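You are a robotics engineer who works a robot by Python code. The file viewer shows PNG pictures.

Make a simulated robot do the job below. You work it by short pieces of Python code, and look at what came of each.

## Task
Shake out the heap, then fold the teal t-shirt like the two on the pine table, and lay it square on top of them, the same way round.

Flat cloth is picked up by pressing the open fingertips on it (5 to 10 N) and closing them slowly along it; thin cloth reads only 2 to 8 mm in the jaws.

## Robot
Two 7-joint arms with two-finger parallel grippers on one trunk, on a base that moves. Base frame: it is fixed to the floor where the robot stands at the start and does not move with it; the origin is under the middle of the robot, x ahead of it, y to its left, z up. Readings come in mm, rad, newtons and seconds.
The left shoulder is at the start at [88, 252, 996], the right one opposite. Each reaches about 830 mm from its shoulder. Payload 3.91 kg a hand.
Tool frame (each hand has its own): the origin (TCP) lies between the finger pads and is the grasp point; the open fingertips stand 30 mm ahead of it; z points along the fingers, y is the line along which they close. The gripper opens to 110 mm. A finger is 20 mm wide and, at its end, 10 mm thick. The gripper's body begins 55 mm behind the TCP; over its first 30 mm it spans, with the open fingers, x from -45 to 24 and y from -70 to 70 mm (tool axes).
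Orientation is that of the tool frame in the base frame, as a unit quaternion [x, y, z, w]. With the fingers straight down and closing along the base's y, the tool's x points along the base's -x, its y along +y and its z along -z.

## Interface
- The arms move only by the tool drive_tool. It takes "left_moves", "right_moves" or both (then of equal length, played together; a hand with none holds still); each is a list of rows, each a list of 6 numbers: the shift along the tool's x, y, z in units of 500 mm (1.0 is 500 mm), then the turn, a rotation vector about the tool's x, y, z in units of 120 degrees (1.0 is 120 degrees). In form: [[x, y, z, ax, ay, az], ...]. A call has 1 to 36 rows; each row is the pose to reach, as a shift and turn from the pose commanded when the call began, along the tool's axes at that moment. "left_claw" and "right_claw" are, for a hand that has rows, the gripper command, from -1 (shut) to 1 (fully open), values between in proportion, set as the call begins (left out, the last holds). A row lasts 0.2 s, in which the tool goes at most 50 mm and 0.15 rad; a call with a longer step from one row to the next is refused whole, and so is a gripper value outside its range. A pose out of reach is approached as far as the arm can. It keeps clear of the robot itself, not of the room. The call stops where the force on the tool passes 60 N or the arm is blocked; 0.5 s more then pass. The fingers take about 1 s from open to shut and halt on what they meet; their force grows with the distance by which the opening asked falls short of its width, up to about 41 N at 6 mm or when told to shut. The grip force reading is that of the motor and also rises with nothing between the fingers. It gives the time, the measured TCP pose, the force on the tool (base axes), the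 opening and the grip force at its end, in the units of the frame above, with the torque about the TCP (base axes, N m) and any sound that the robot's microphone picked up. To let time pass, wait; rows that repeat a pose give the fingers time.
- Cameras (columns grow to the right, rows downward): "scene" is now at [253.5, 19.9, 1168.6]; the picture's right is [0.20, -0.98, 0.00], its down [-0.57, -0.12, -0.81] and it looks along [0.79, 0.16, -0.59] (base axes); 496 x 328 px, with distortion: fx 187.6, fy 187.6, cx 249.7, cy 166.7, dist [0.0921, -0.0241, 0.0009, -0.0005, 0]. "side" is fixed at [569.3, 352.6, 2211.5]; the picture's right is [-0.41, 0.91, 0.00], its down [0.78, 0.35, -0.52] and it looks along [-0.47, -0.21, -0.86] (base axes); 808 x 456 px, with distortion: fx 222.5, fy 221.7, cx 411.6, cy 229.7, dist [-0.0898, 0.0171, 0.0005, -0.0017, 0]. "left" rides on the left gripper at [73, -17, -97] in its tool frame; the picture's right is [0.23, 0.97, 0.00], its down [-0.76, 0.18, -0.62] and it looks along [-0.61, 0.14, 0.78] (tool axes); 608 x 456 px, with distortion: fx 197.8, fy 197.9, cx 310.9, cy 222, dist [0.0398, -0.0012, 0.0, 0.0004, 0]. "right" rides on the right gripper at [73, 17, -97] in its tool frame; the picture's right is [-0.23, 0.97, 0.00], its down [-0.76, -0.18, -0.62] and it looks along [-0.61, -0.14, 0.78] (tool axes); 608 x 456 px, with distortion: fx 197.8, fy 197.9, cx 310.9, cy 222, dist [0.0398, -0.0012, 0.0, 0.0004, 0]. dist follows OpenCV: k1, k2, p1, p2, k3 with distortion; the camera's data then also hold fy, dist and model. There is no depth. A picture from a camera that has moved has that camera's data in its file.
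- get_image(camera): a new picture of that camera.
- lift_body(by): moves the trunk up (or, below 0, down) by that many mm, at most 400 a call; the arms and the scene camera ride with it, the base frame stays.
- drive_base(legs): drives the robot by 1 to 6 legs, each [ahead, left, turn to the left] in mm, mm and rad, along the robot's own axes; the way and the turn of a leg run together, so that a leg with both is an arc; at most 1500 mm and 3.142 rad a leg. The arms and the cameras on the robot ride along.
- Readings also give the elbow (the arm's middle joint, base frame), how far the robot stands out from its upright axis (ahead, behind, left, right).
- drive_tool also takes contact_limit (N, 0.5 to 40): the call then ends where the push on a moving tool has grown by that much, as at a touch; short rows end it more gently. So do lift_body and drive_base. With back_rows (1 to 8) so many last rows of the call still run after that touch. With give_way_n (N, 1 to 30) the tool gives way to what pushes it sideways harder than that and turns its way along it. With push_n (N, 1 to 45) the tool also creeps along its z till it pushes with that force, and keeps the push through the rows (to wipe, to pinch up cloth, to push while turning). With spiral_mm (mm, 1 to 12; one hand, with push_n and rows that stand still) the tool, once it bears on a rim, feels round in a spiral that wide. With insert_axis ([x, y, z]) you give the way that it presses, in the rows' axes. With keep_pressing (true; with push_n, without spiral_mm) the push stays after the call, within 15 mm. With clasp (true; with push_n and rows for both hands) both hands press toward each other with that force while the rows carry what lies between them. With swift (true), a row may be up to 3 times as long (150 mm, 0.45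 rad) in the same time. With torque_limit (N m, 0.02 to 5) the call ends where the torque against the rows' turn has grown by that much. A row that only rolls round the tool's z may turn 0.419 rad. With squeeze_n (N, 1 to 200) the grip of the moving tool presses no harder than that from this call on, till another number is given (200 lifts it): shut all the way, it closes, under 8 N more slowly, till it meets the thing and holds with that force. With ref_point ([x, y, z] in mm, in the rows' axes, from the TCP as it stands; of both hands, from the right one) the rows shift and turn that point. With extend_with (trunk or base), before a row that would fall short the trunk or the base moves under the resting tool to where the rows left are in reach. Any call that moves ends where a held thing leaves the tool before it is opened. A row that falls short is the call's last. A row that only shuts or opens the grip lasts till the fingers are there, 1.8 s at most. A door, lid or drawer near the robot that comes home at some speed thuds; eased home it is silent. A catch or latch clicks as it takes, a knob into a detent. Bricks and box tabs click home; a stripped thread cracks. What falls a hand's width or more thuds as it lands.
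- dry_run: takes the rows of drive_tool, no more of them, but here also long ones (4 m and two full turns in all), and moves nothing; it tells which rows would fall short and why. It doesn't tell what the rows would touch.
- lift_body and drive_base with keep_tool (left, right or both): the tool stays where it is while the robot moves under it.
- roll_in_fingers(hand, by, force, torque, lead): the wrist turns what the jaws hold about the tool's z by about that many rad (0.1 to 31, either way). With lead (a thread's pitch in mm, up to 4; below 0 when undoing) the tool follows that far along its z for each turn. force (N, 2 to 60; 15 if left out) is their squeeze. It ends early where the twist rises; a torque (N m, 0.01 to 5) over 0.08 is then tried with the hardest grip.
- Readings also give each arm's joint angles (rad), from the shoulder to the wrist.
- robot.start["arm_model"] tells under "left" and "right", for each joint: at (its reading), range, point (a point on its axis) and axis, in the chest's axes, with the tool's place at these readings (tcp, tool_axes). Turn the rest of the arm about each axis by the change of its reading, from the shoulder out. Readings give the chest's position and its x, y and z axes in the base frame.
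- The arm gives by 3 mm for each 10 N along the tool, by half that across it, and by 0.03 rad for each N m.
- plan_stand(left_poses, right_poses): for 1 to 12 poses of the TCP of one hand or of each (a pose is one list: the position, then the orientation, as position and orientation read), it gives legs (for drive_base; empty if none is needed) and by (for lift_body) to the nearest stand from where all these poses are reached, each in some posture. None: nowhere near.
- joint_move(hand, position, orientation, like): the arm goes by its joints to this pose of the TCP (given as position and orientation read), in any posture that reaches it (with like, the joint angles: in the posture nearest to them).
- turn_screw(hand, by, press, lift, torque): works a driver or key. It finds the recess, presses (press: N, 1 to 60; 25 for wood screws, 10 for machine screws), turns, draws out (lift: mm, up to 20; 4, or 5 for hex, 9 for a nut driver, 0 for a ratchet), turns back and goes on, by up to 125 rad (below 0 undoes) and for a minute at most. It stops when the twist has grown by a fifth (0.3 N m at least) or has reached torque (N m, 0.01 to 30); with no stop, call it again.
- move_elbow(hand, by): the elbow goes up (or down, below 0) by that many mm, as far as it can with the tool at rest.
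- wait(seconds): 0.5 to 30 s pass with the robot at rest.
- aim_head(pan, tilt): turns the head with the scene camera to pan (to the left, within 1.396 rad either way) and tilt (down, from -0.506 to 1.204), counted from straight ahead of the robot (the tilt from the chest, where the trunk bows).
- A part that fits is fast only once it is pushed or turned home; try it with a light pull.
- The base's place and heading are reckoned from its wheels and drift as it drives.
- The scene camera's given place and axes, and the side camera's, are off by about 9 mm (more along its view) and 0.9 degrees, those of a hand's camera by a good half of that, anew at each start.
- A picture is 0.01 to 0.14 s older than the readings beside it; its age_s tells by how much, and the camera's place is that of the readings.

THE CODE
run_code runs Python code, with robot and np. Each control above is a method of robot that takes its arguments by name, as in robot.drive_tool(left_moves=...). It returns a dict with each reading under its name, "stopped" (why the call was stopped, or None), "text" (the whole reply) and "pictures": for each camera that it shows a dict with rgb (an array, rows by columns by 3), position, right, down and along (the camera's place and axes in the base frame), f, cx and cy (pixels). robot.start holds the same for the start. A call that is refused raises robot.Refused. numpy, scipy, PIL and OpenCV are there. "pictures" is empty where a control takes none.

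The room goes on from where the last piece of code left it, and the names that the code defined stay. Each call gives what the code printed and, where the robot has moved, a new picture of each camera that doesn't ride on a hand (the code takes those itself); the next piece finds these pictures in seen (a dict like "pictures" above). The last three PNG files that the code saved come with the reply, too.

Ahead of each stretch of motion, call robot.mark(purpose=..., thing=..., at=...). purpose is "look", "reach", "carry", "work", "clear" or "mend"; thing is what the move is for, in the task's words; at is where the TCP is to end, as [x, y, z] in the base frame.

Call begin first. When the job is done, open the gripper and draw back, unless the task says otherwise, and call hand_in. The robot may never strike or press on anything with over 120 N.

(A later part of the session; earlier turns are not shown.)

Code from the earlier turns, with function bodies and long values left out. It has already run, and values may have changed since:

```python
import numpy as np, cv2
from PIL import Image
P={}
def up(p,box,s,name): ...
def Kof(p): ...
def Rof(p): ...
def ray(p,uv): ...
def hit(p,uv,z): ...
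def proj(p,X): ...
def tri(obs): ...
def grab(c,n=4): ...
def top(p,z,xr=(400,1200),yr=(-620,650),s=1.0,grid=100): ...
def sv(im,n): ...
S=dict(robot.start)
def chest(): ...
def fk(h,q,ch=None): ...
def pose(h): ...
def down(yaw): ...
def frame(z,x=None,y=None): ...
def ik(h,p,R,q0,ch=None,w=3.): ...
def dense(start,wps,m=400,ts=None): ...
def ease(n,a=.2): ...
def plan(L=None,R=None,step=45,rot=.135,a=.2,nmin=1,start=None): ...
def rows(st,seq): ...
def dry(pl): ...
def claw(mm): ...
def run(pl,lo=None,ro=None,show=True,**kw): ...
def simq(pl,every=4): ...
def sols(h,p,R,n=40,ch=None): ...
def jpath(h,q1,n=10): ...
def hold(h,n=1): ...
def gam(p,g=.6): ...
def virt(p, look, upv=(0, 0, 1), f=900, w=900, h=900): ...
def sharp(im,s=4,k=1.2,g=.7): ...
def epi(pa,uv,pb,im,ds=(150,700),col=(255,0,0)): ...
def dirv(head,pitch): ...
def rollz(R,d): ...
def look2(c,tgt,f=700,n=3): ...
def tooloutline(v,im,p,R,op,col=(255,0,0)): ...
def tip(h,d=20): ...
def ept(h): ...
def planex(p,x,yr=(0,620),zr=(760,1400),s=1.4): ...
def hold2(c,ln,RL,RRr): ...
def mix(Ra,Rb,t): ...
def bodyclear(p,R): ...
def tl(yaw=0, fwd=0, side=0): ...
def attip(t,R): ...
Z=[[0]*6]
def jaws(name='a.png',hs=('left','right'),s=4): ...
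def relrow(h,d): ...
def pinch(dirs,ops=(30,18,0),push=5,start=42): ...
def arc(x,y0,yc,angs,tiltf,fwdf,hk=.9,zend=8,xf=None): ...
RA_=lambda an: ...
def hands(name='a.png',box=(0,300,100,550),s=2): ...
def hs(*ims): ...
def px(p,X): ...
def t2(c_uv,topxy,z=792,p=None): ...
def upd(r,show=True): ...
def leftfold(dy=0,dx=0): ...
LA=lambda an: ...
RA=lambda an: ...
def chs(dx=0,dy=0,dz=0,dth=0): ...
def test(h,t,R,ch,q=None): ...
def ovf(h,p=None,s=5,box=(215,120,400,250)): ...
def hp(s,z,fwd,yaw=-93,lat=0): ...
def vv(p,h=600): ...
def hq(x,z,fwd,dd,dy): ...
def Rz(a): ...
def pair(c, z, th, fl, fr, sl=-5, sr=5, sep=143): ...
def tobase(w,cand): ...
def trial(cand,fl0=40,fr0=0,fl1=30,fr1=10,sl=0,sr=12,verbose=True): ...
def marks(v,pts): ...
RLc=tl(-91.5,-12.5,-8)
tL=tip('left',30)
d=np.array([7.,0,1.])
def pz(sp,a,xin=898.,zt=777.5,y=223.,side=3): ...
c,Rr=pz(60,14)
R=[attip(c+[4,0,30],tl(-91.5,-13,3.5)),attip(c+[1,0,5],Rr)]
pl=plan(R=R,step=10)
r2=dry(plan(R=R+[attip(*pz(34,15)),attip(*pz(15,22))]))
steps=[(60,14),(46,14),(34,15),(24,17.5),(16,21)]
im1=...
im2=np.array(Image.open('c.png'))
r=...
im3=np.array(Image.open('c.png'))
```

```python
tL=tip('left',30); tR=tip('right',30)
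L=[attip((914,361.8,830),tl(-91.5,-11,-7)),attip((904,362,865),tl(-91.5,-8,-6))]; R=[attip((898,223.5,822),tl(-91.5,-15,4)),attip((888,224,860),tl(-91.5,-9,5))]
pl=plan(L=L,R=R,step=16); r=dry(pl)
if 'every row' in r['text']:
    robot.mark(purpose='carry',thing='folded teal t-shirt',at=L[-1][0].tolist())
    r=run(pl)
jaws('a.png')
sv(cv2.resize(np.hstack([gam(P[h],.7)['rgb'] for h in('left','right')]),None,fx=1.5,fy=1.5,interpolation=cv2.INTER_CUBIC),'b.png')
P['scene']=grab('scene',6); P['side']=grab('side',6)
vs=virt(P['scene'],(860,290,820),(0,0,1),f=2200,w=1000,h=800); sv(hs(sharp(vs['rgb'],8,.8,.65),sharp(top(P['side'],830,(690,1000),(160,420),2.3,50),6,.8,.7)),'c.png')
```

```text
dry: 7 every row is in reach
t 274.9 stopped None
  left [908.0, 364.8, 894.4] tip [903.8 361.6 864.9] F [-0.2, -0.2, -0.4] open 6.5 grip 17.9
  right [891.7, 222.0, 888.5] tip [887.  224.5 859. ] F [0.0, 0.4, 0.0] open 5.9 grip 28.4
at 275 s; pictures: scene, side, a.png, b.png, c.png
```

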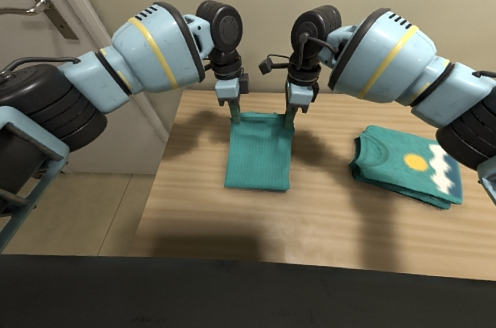

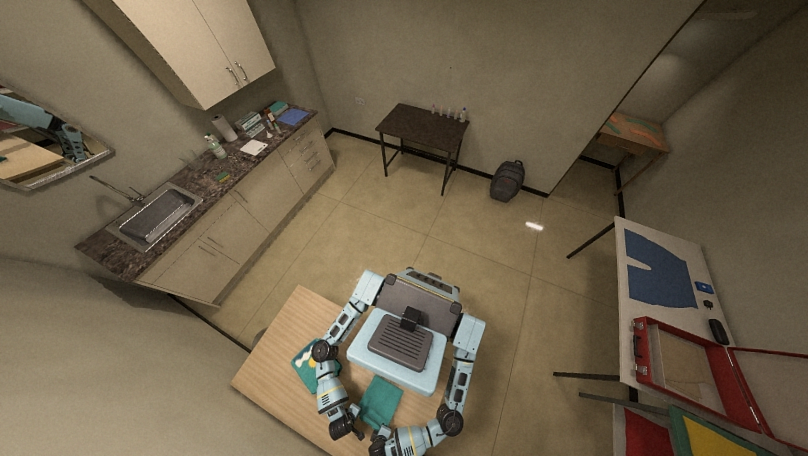

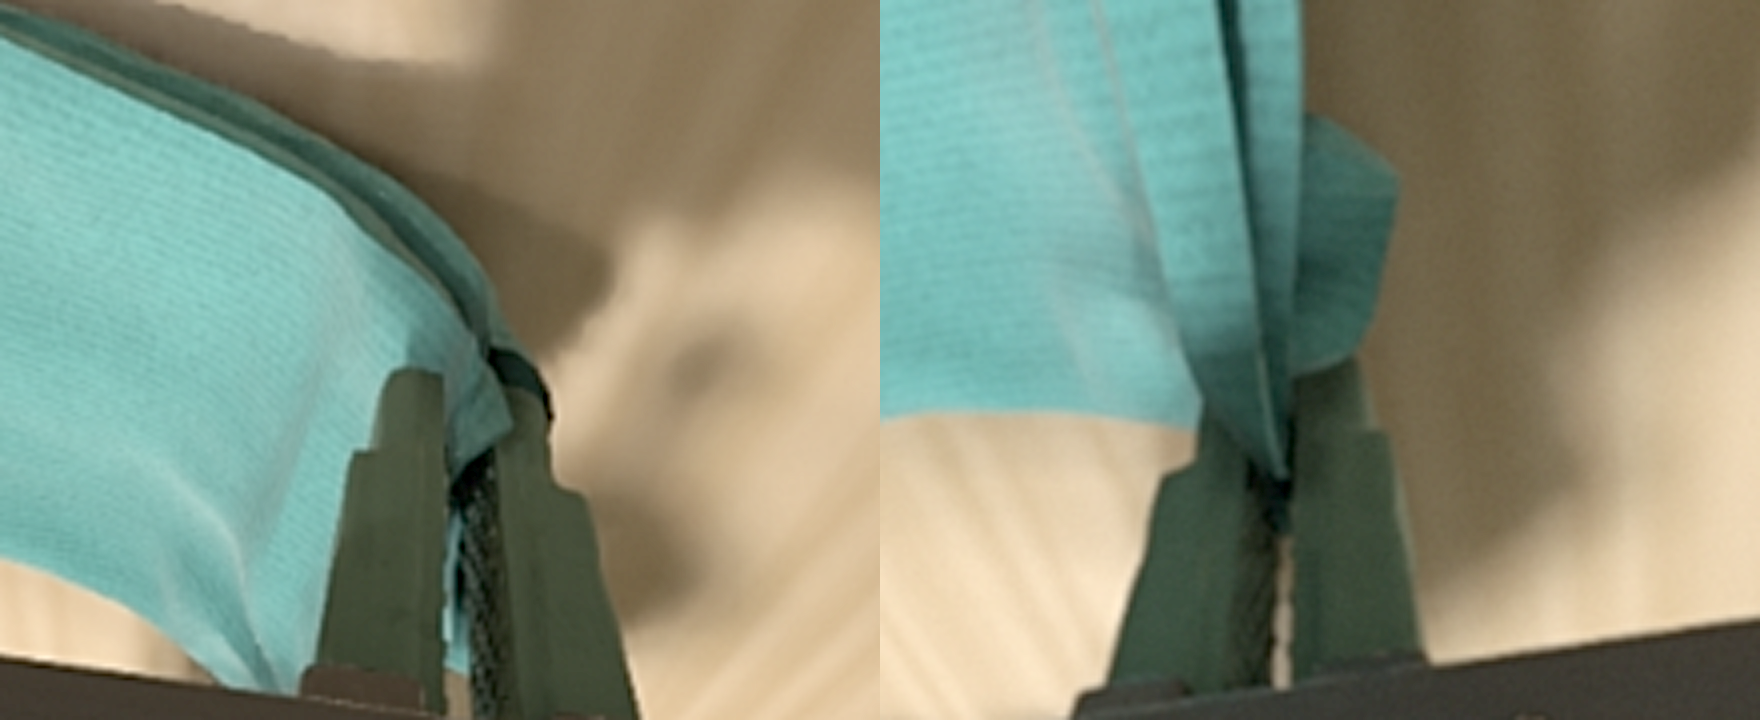

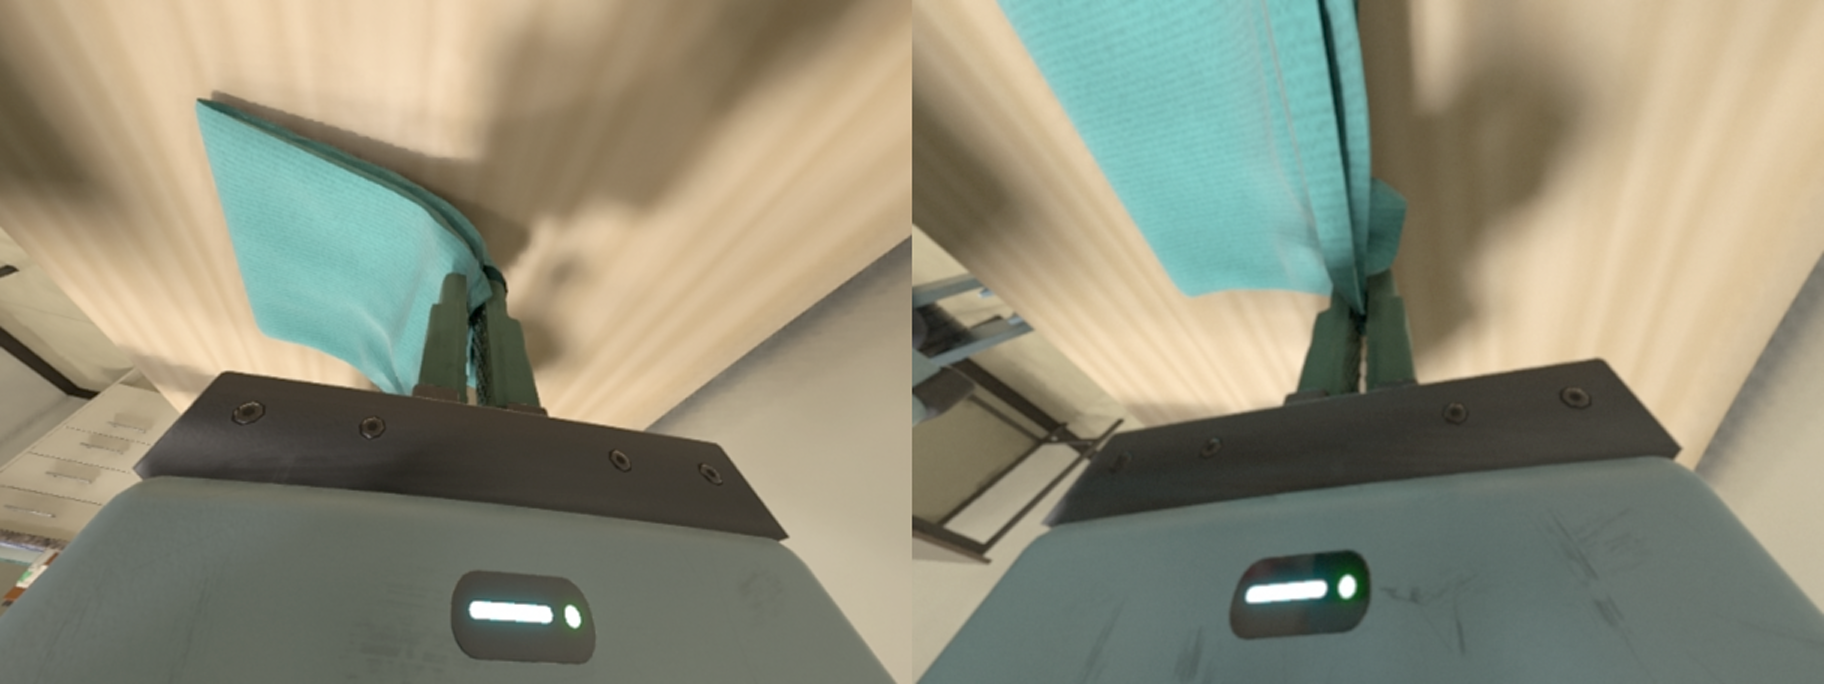

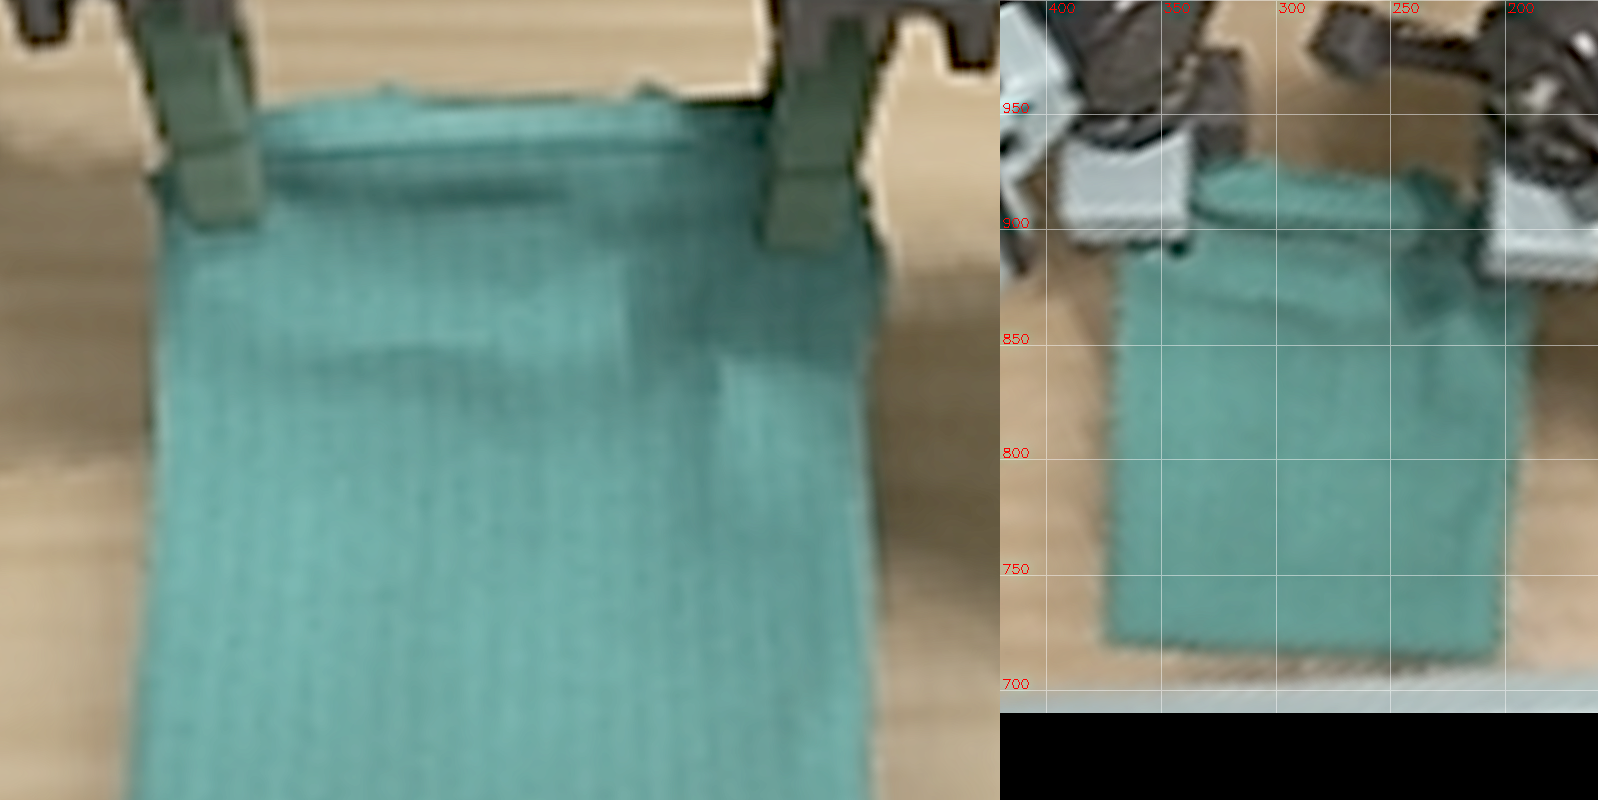

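```python
def hr(x,z,fwd,dd,dz):
    return attip((x+dd/2,362,z+dz/2),tl(-92,fwd,-6)), attip((x-dd/2,224.5,z-dz/2),tl(-92,fwd,6))
W=[hr(862,925,-5,14,7),hr(810,972,-2,11,8),hr(762,1005,0,8,9),hr(745,1070,0,6,9)]
pl=plan(L=[w[0] for w in W],R=[w[1] for w in W],step=26,a=.25); r=dry(pl)
if 'every row' in r['text']:
    robot.mark(purpose='carry',thing='folded teal t-shirt',at=W[-1][0][0].tolist())
    r=run(pl)
for c in ('scene','left','right','side'): P[c]=grab(c,4)
sv(cv2.resize(np.hstack([gam(P[h],.7)['rgb'] for h in('left','right')]),None,fx=1.5,fy=1.5,interpolation=cv2.INTER_CUBIC),'b.png')
vs=virt(P['scene'],(745,293,970),(0,0,1),f=1400,w=900,h=900); vd=virt(P['side'],(745,293,970),(1,0,0),f=3000,w=800,h=900); sv(hs(sharp(vs['rgb'],8,.8,.65),sharp(vd['rgb'],8,.8,.65)),'c.png')
```

```text
dry: 16 every row is in reach
t 278.6 stopped None
  left [748.5, 364.4, 1104.7] tip [ 748.4  361.4 1074.8] F [0.4, -0.5, -0.4] open 6.4 grip 17.1
  right [742.2, 220.7, 1094.8] tip [ 742.3  223.9 1065. ] F [0.1, 0.5, -0.5] open 5.8 grip 28.6
at 279 s; pictures: scene, side, b.png, c.png
```

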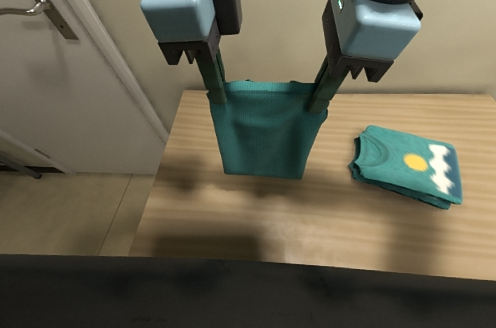

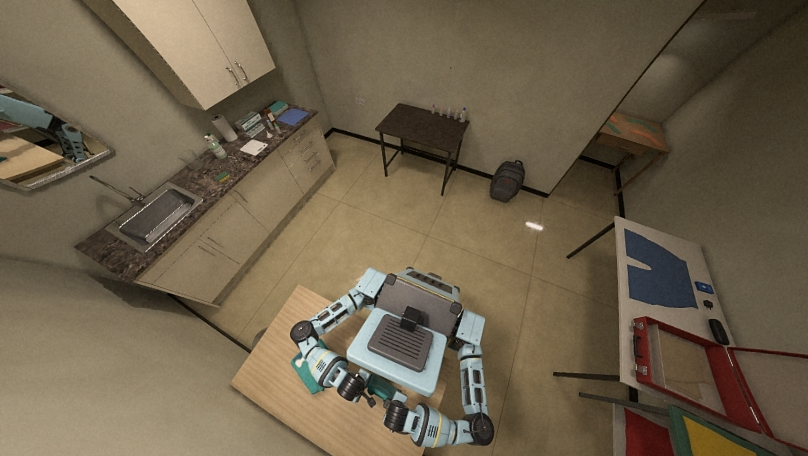

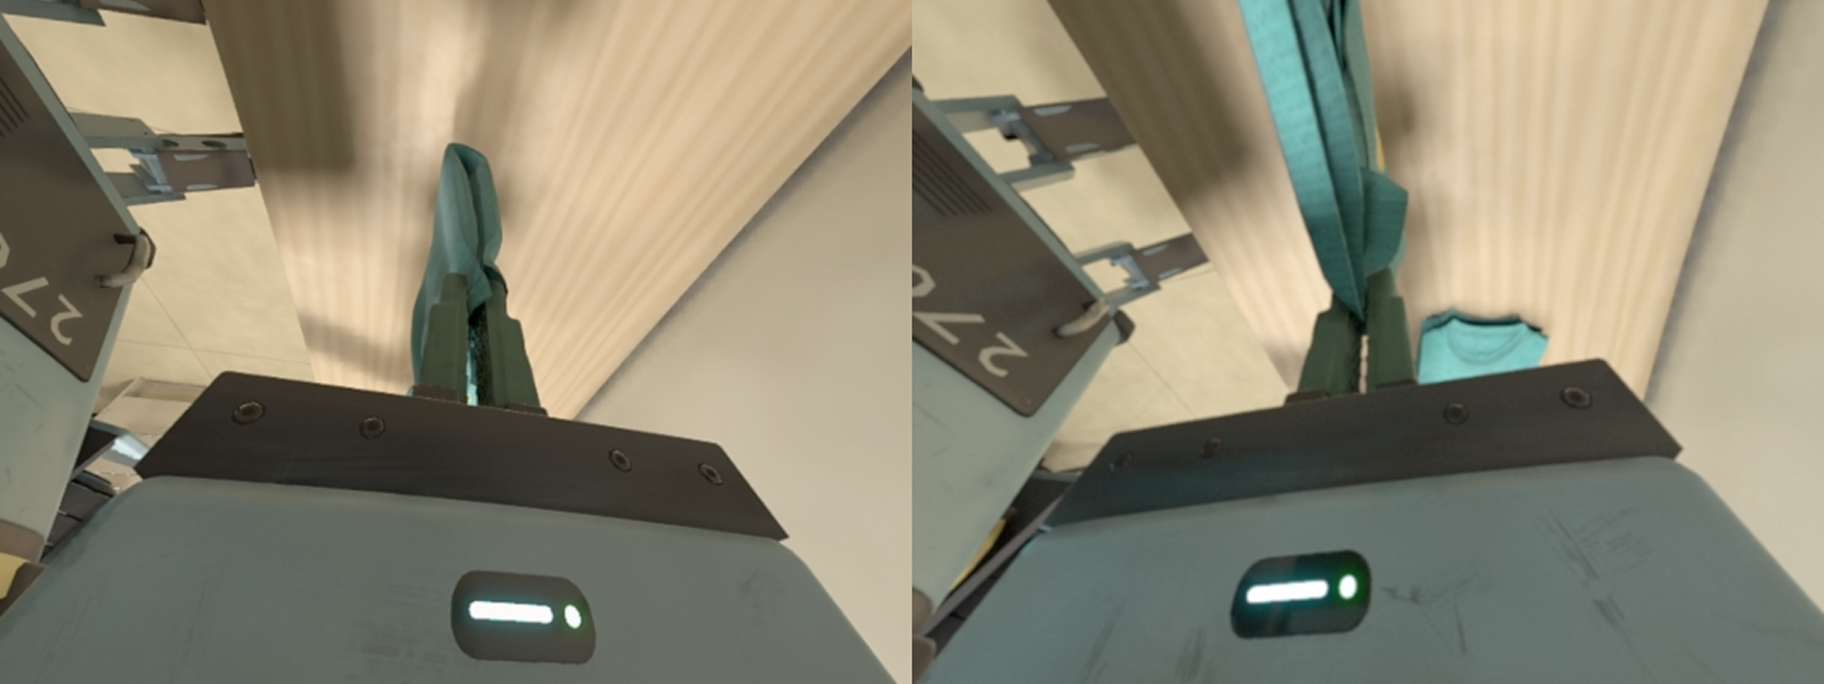

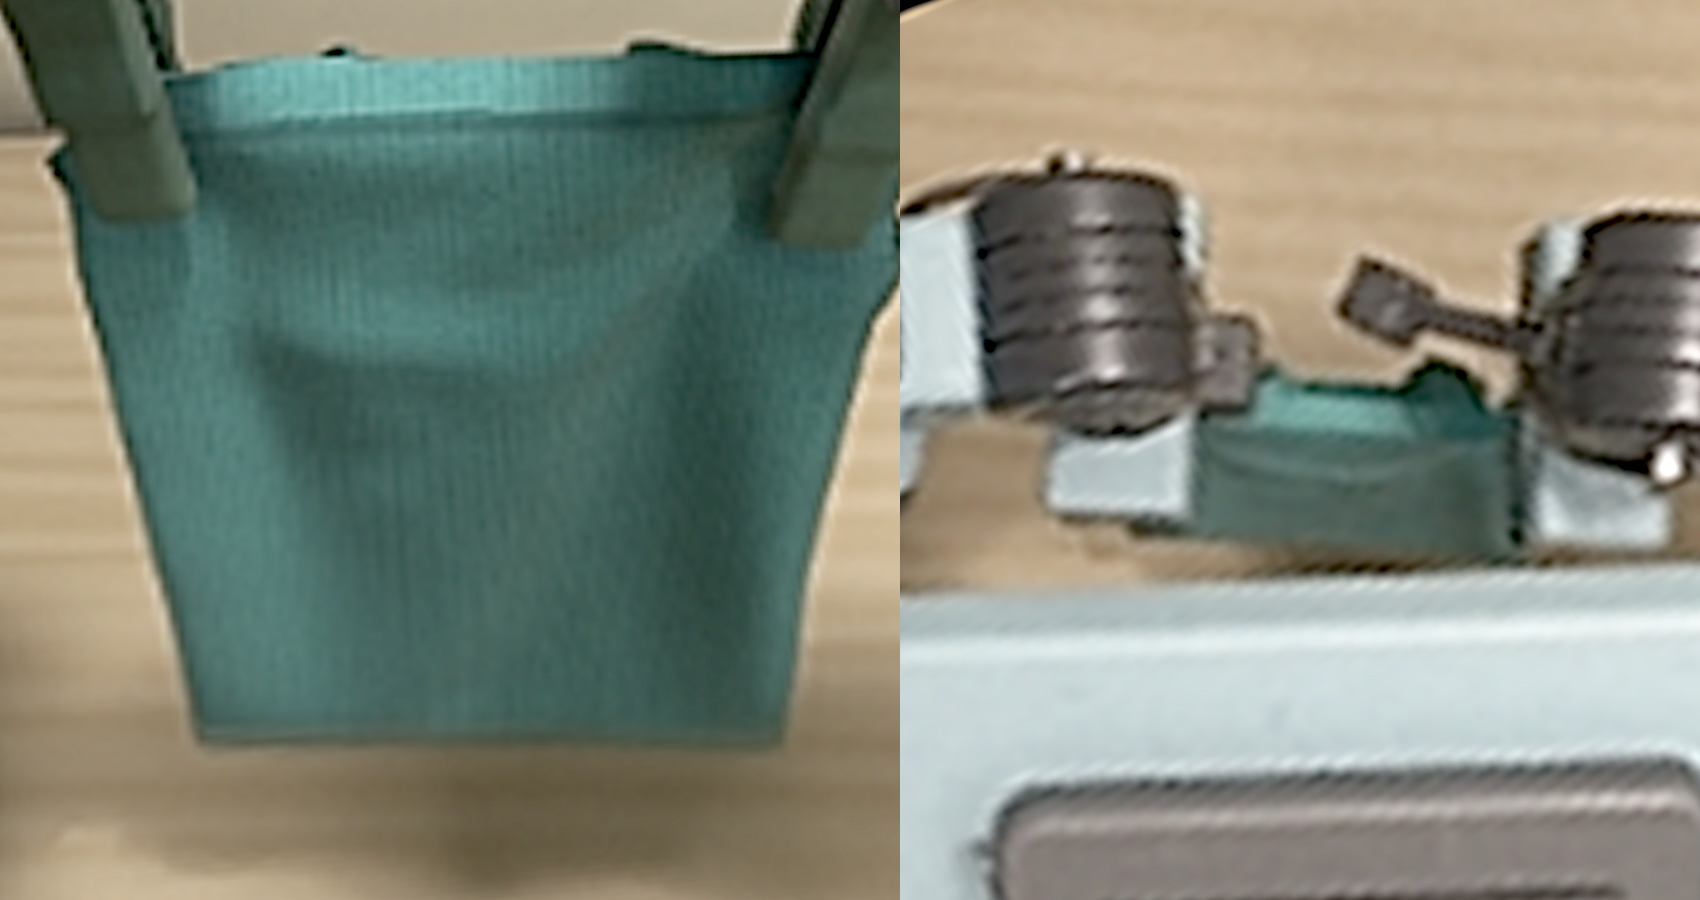

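```python
def hitx(p,uv,x):
    d=ray(p,uv); o=np.array(p['position']); return o+d*((x-o[0])/d[:,0])[:,None]
print('bottom',hitx(vs,[(200,745),(785,747)],738).round(1),'tips',hitx(vs,[(145,220),(820,246)],733).round(1),tip('left',30),tip('right',30))
print('hem top',hitx(vs,[(250,62),(750,54)],745).round(1))
P5=dict(P)
robot.mark(purpose='carry',thing='folded teal t-shirt',at=(pose('left')[0]+[0,-375,0]).tolist())
r=upd(robot.drive_base(legs=[[0,-375,0]])); print(S['robot x, y, heading'],S['chest position'])
for c in ('scene','left','right','side'): P[c]=grab(c,4)
P6=dict(P)
sv(cv2.resize(np.hstack([gam(P[h],.7)['rgb'] for h in('left','right')]),None,fx=1.5,fy=1.5,interpolation=cv2.INTER_CUBIC),'b.png')
sv(hs(*[top(P[c],812,(660,980),(-280,60),1.4,50) for c in('scene','left','right','side')]),'a.png')
```

```text
bottom [[738.  380.9 815.9]
 [738.  171.7 799.9]] tips [[ 733.   357.2 1065.4]
 [ 733.   212.8 1053.3]] [ 748.44958034  361.43364312 1074.84705735] [ 742.2638303   223.91887073 1064.97325367]
hem top [[ 745.   332.6 1095.4]
 [ 745.   233.1 1094.8]]
t 283.0 stopped None
  left [752.0, -2.1, 1104.5] tip [ 752.    -5.1 1074.6] F [0.2, -0.3, -0.5] open 6.4 grip 17.1
  right [746.7, -146.0, 1094.5] tip [ 746.8 -142.7 1064.7] F [-0.1, 0.0, -0.2] open 5.8 grip 28.3
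[323.0, -69.3, 0.002] [372.2, -71.7, 1130.4]
at 284 s; pictures: scene, side, b.png, a.png
```

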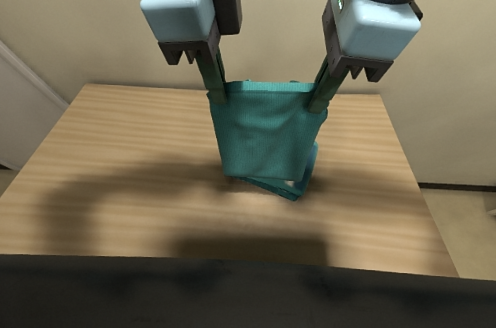

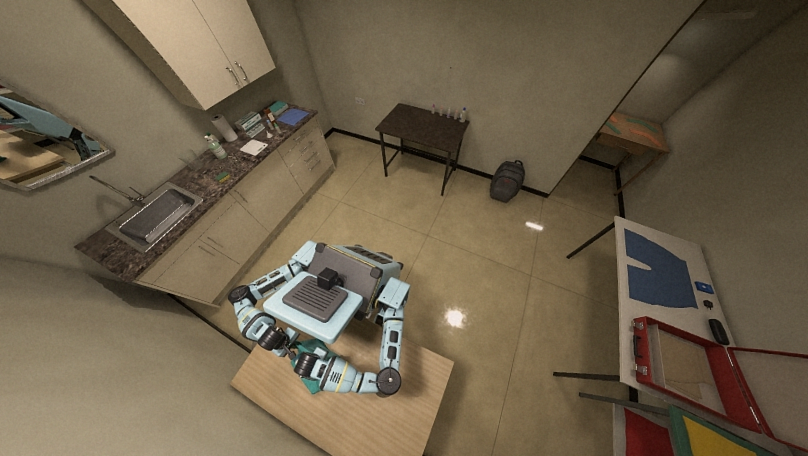

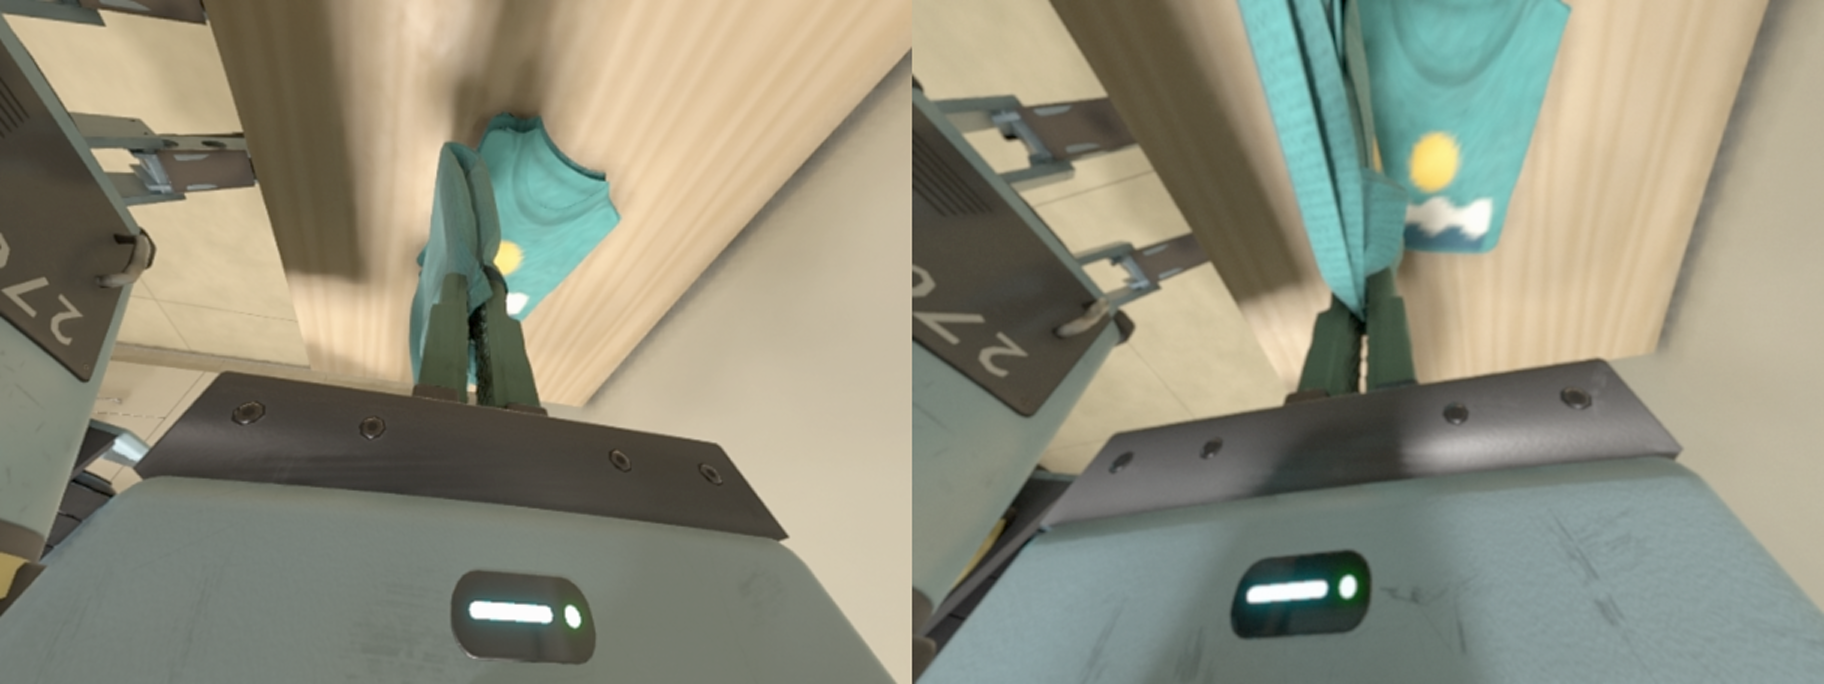

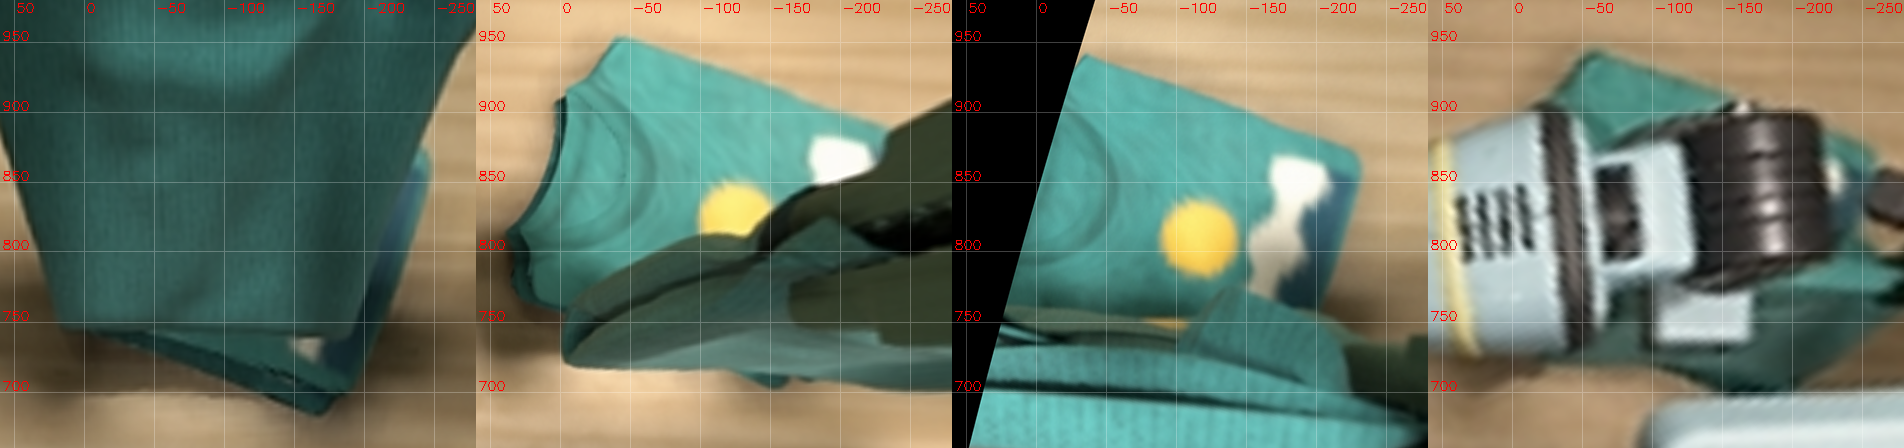

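```python
print('left bottom',tri([(P['left'],(304,97)),(P['scene'],(224.5,175))]))
def pair2(c,z,th,fl,fr,sl=-6,sr=6,sep=137.5,dz=9,du=0):
    v=Rz(th).apply([0,1,0]); u=-Rz(th).apply([1,0,0]); c=np.array([c[0],c[1],z],float); e=np.array([0,0,dz/2])+u*du/2
    return attip(c+v*sep/2+e,Rz(th)*tl(-90,fl,sl)), attip(c-v*sep/2-e,Rz(th)*tl(-90,fr,sr))
for fl0,fr0,fl1,fr1,sl,sr in [(15,15,25,25,-3,10),(22,12,28,20,-3,10),(28,10,30,15,-2,10),(25,15,35,25,0,12),(20,20,35,35,0,14)]:
    W=[pair2((765,-130),1070,-55,fl0*.6,fr0*.3,(sl-6)/2,(sr+6)/2),pair2((790,-200),1065,-108,fl0,fr0,sl,sr),pair2((792,-198),1020,-108,fl0,fr0,sl,sr),pair2((825,-100),960,-108,(fl0+fl1)/2,(fr0+fr1)/2,sl,sr),pair2((848,-25),835,-108,fl1,fr1,sl,sr)]
    pl=plan(L=[w[0] for w in W],R=[w[1] for w in W],step=30,rot=.12,a=.01); print((fl0,fr0,fl1,fr1,sl,sr),end=' '); r=dry(pl)
```

```text
left bottom (array([732.5,   6.4, 843.3]), [4.0, 4.0])
(15, 15, 25, 25, -3, 10) dry: 36 left hand would fall short: row 22, 23, 24, 25, 26 (row 22: the arm would meet the robot's body; short by 5.0 mm and 0.035 rad; another posture of the arm reaches the last pose; with extend_with the robot looks for a place from which the rows are in reach)
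right hand would fall short: row 35, 36 (row 35: the arm would meet the other arm; short by 14.0 mm and 0.0 rad; the last pose is in reach with the trunk moved by 50.0 mm; with extend_with the robot looks for a place from which the rows are in reach)
(22, 12, 28, 20, -3, 10) dry: 36 every row is in reach
(28, 10, 30, 15, -2, 10) dry: 36 every row is in reach
(25, 15, 35, 25, 0, 12) dry: 36 right hand would fall short: row 35 (row 35: the arm would meet the robot's body; short by 9.0 mm and 0.0 rad; the last pose is in reach with the trunk moved by 50.0 mm; with extend_with the robot looks for a place from which the rows are in reach)
(20, 20, 35, 35, 0, 14) dry: 36 right hand would fall short: row 33, 34, 35, 36 (row 33: the arm would meet the robot's body; short by 15.0 mm and 0.017 rad; no clear posture reaches the last pose from here; it does with the base 0.0 mm ahead and 100.0 to the left; it does with the tool turned by [0.262, -0.349, 0.279] rad about the base axes; with extend_with the robot looks for a place from which the rows are in reach)
at 284 s; pictures: scene, side
```

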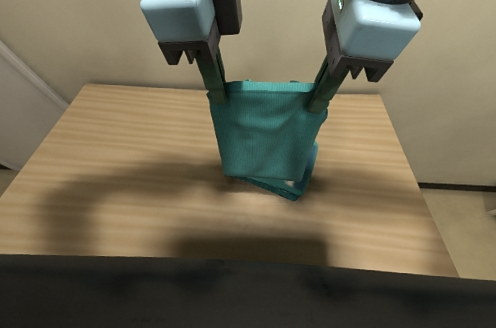

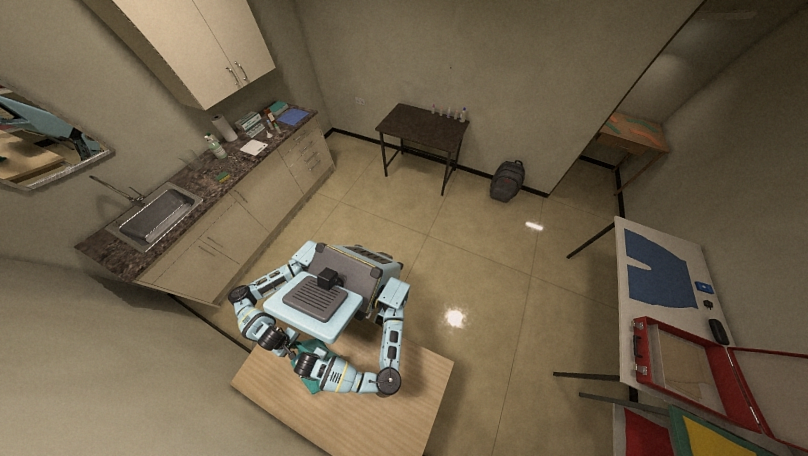

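```python
W=[pair2((765,-130),1080,-55,13,4,-4.5,8),pair2((792,-195),1076,-108,22,12,-3,10)]
pl=plan(L=[w[0] for w in W],R=[w[1] for w in W],step=25,rot=.11,a=.25); r=dry(pl)
if 'every row' in r['text']:
    robot.mark(purpose='carry',thing='folded teal t-shirt',at=W[-1][0][0].tolist())
    r=run(pl)
for c in ('scene','left','right','side'): P[c]=grab(c,4)
P7=dict(P)
sv(cv2.resize(np.hstack([gam(P[h],.7)['rgb'] for h in('left','right')]),None,fx=1.5,fy=1.5,interpolation=cv2.INTER_CUBIC),'b.png')
sv(hs(*[top(P[c],812,(660,980),(-280,60),1.4,50) for c in('scene','left','right','side')]),'a.png')
vs=virt(P['scene'],(790,-150,900),(0,0,1),f=1100,w=1000,h=1000); sv(sharp(vs['rgb'],8,.8,.65),'c.png')
```

```text
dry: 23 every row is in reach
t 289.3 stopped None
  left [863.3, -204.7, 1108.3] tip [ 858.5 -214.9 1080.5] F [-0.4, 0.6, -0.5] open 5.1 grip 41.0
  right [723.4, -165.5, 1100.8] tip [ 726.4 -172.9 1071.9] F [0.8, 0.8, -1.2] open 5.5 grip 27.6
at 292 s; pictures: scene, side, b.png, a.png, c.png
```

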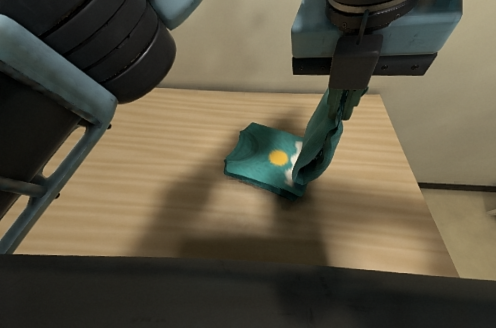

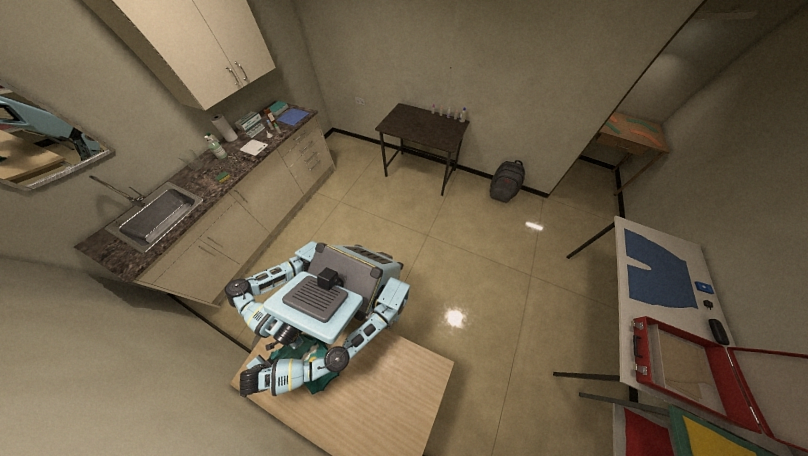

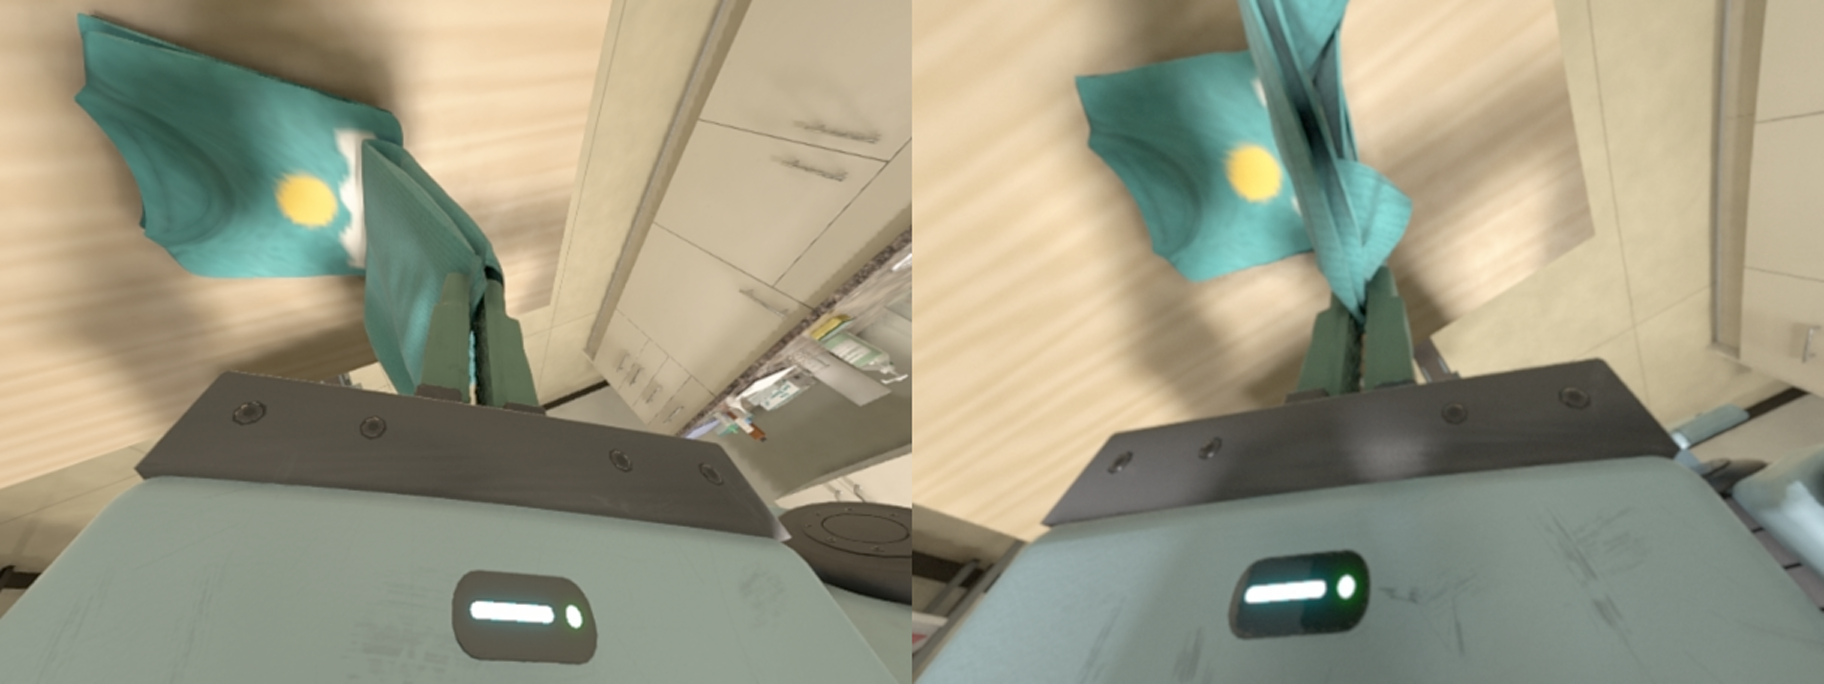

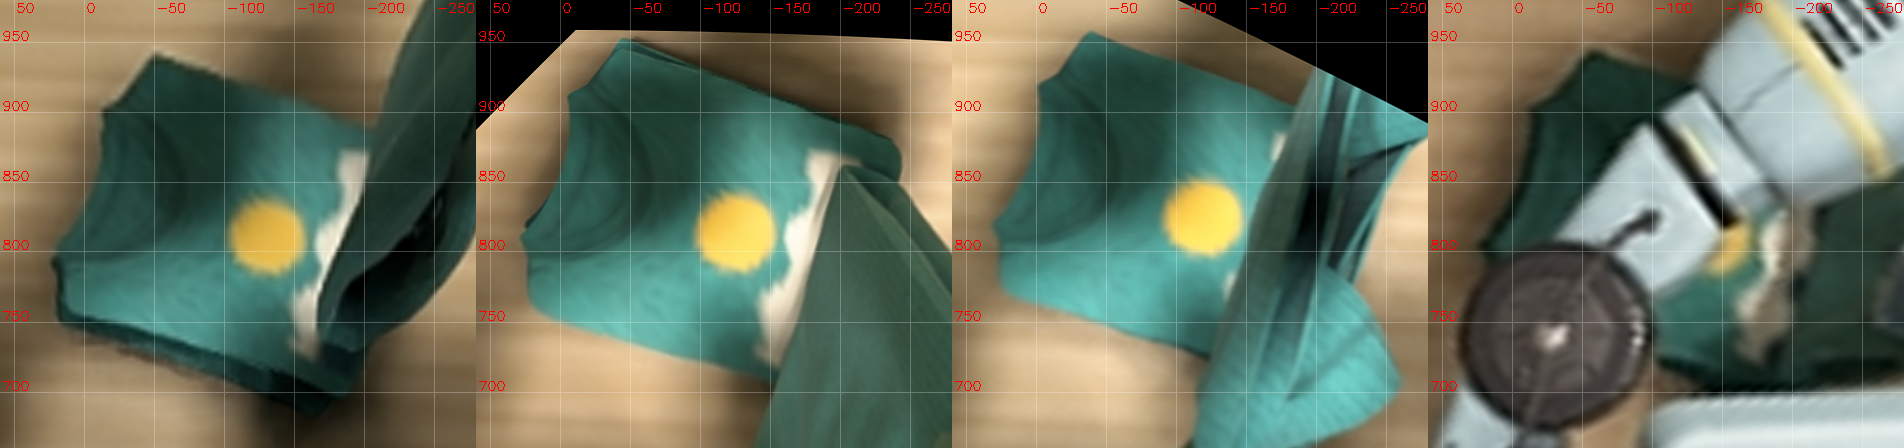

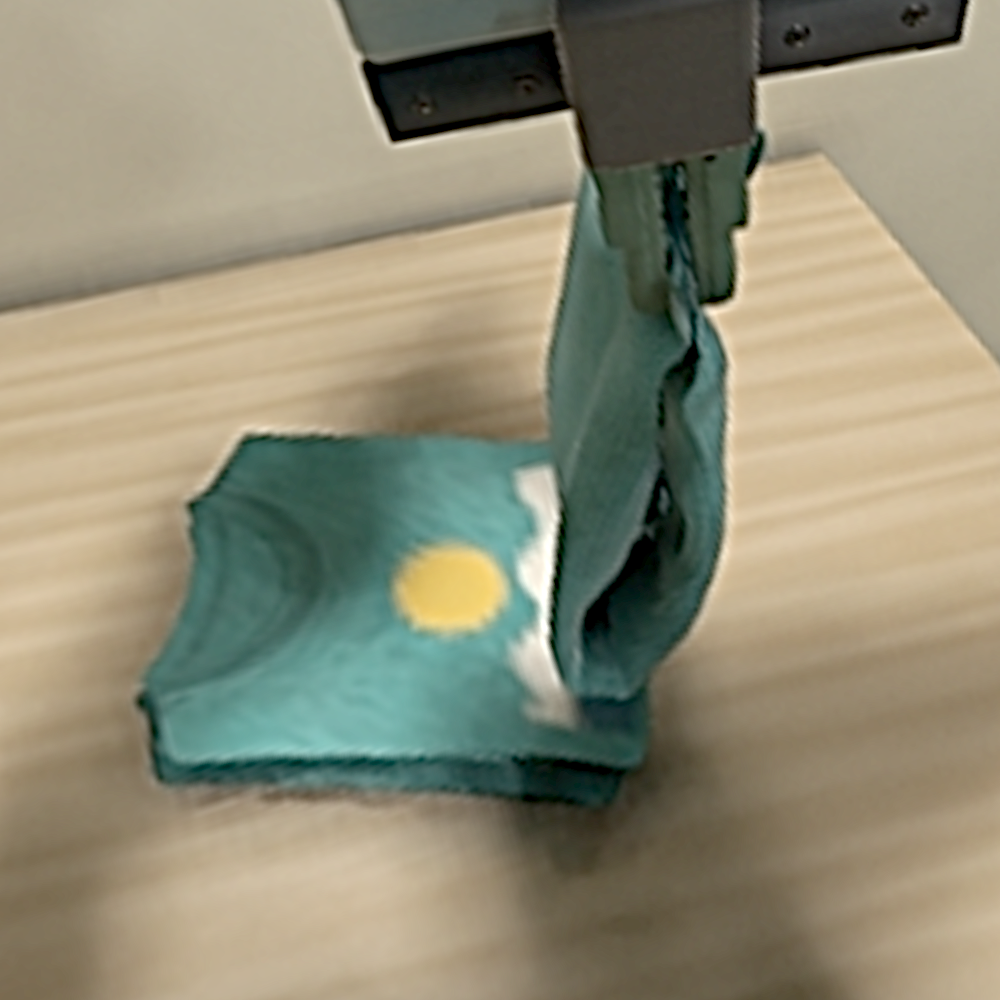

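```python
jaws('a.png')
def vat(p,X,k=5.,w=700,h=600,upv=(1,0,0)):
    d=np.linalg.norm(np.array(p['position'])-X); return virt(p,X,upv,f=k*d,w=w,h=h)
va=vat(P7['left'],np.array([870,-215,835.]),4.5,600,600); vb=vat(P7['scene'],np.array([710,-175,835.]),4.5,600,600,(0,0,1)); vc=vat(P7['left'],np.array([710,-175,835.]),4.5,600,600)
sv(hs(*[sharp(v['rgb'],8,.8,.55) for v in(va,vb,vc)]),'b.png')
for c in P7: print(c,P7[c]['position'])
```

```text
scene [ 515.8  -65.9 1265. ]
side [ 569.3  352.6 2211.5]
left [ 952.9 -180.5 1189.3]
right [ 778.1 -177.1 1210.3]
at 295 s; pictures: a.png, b.png
```

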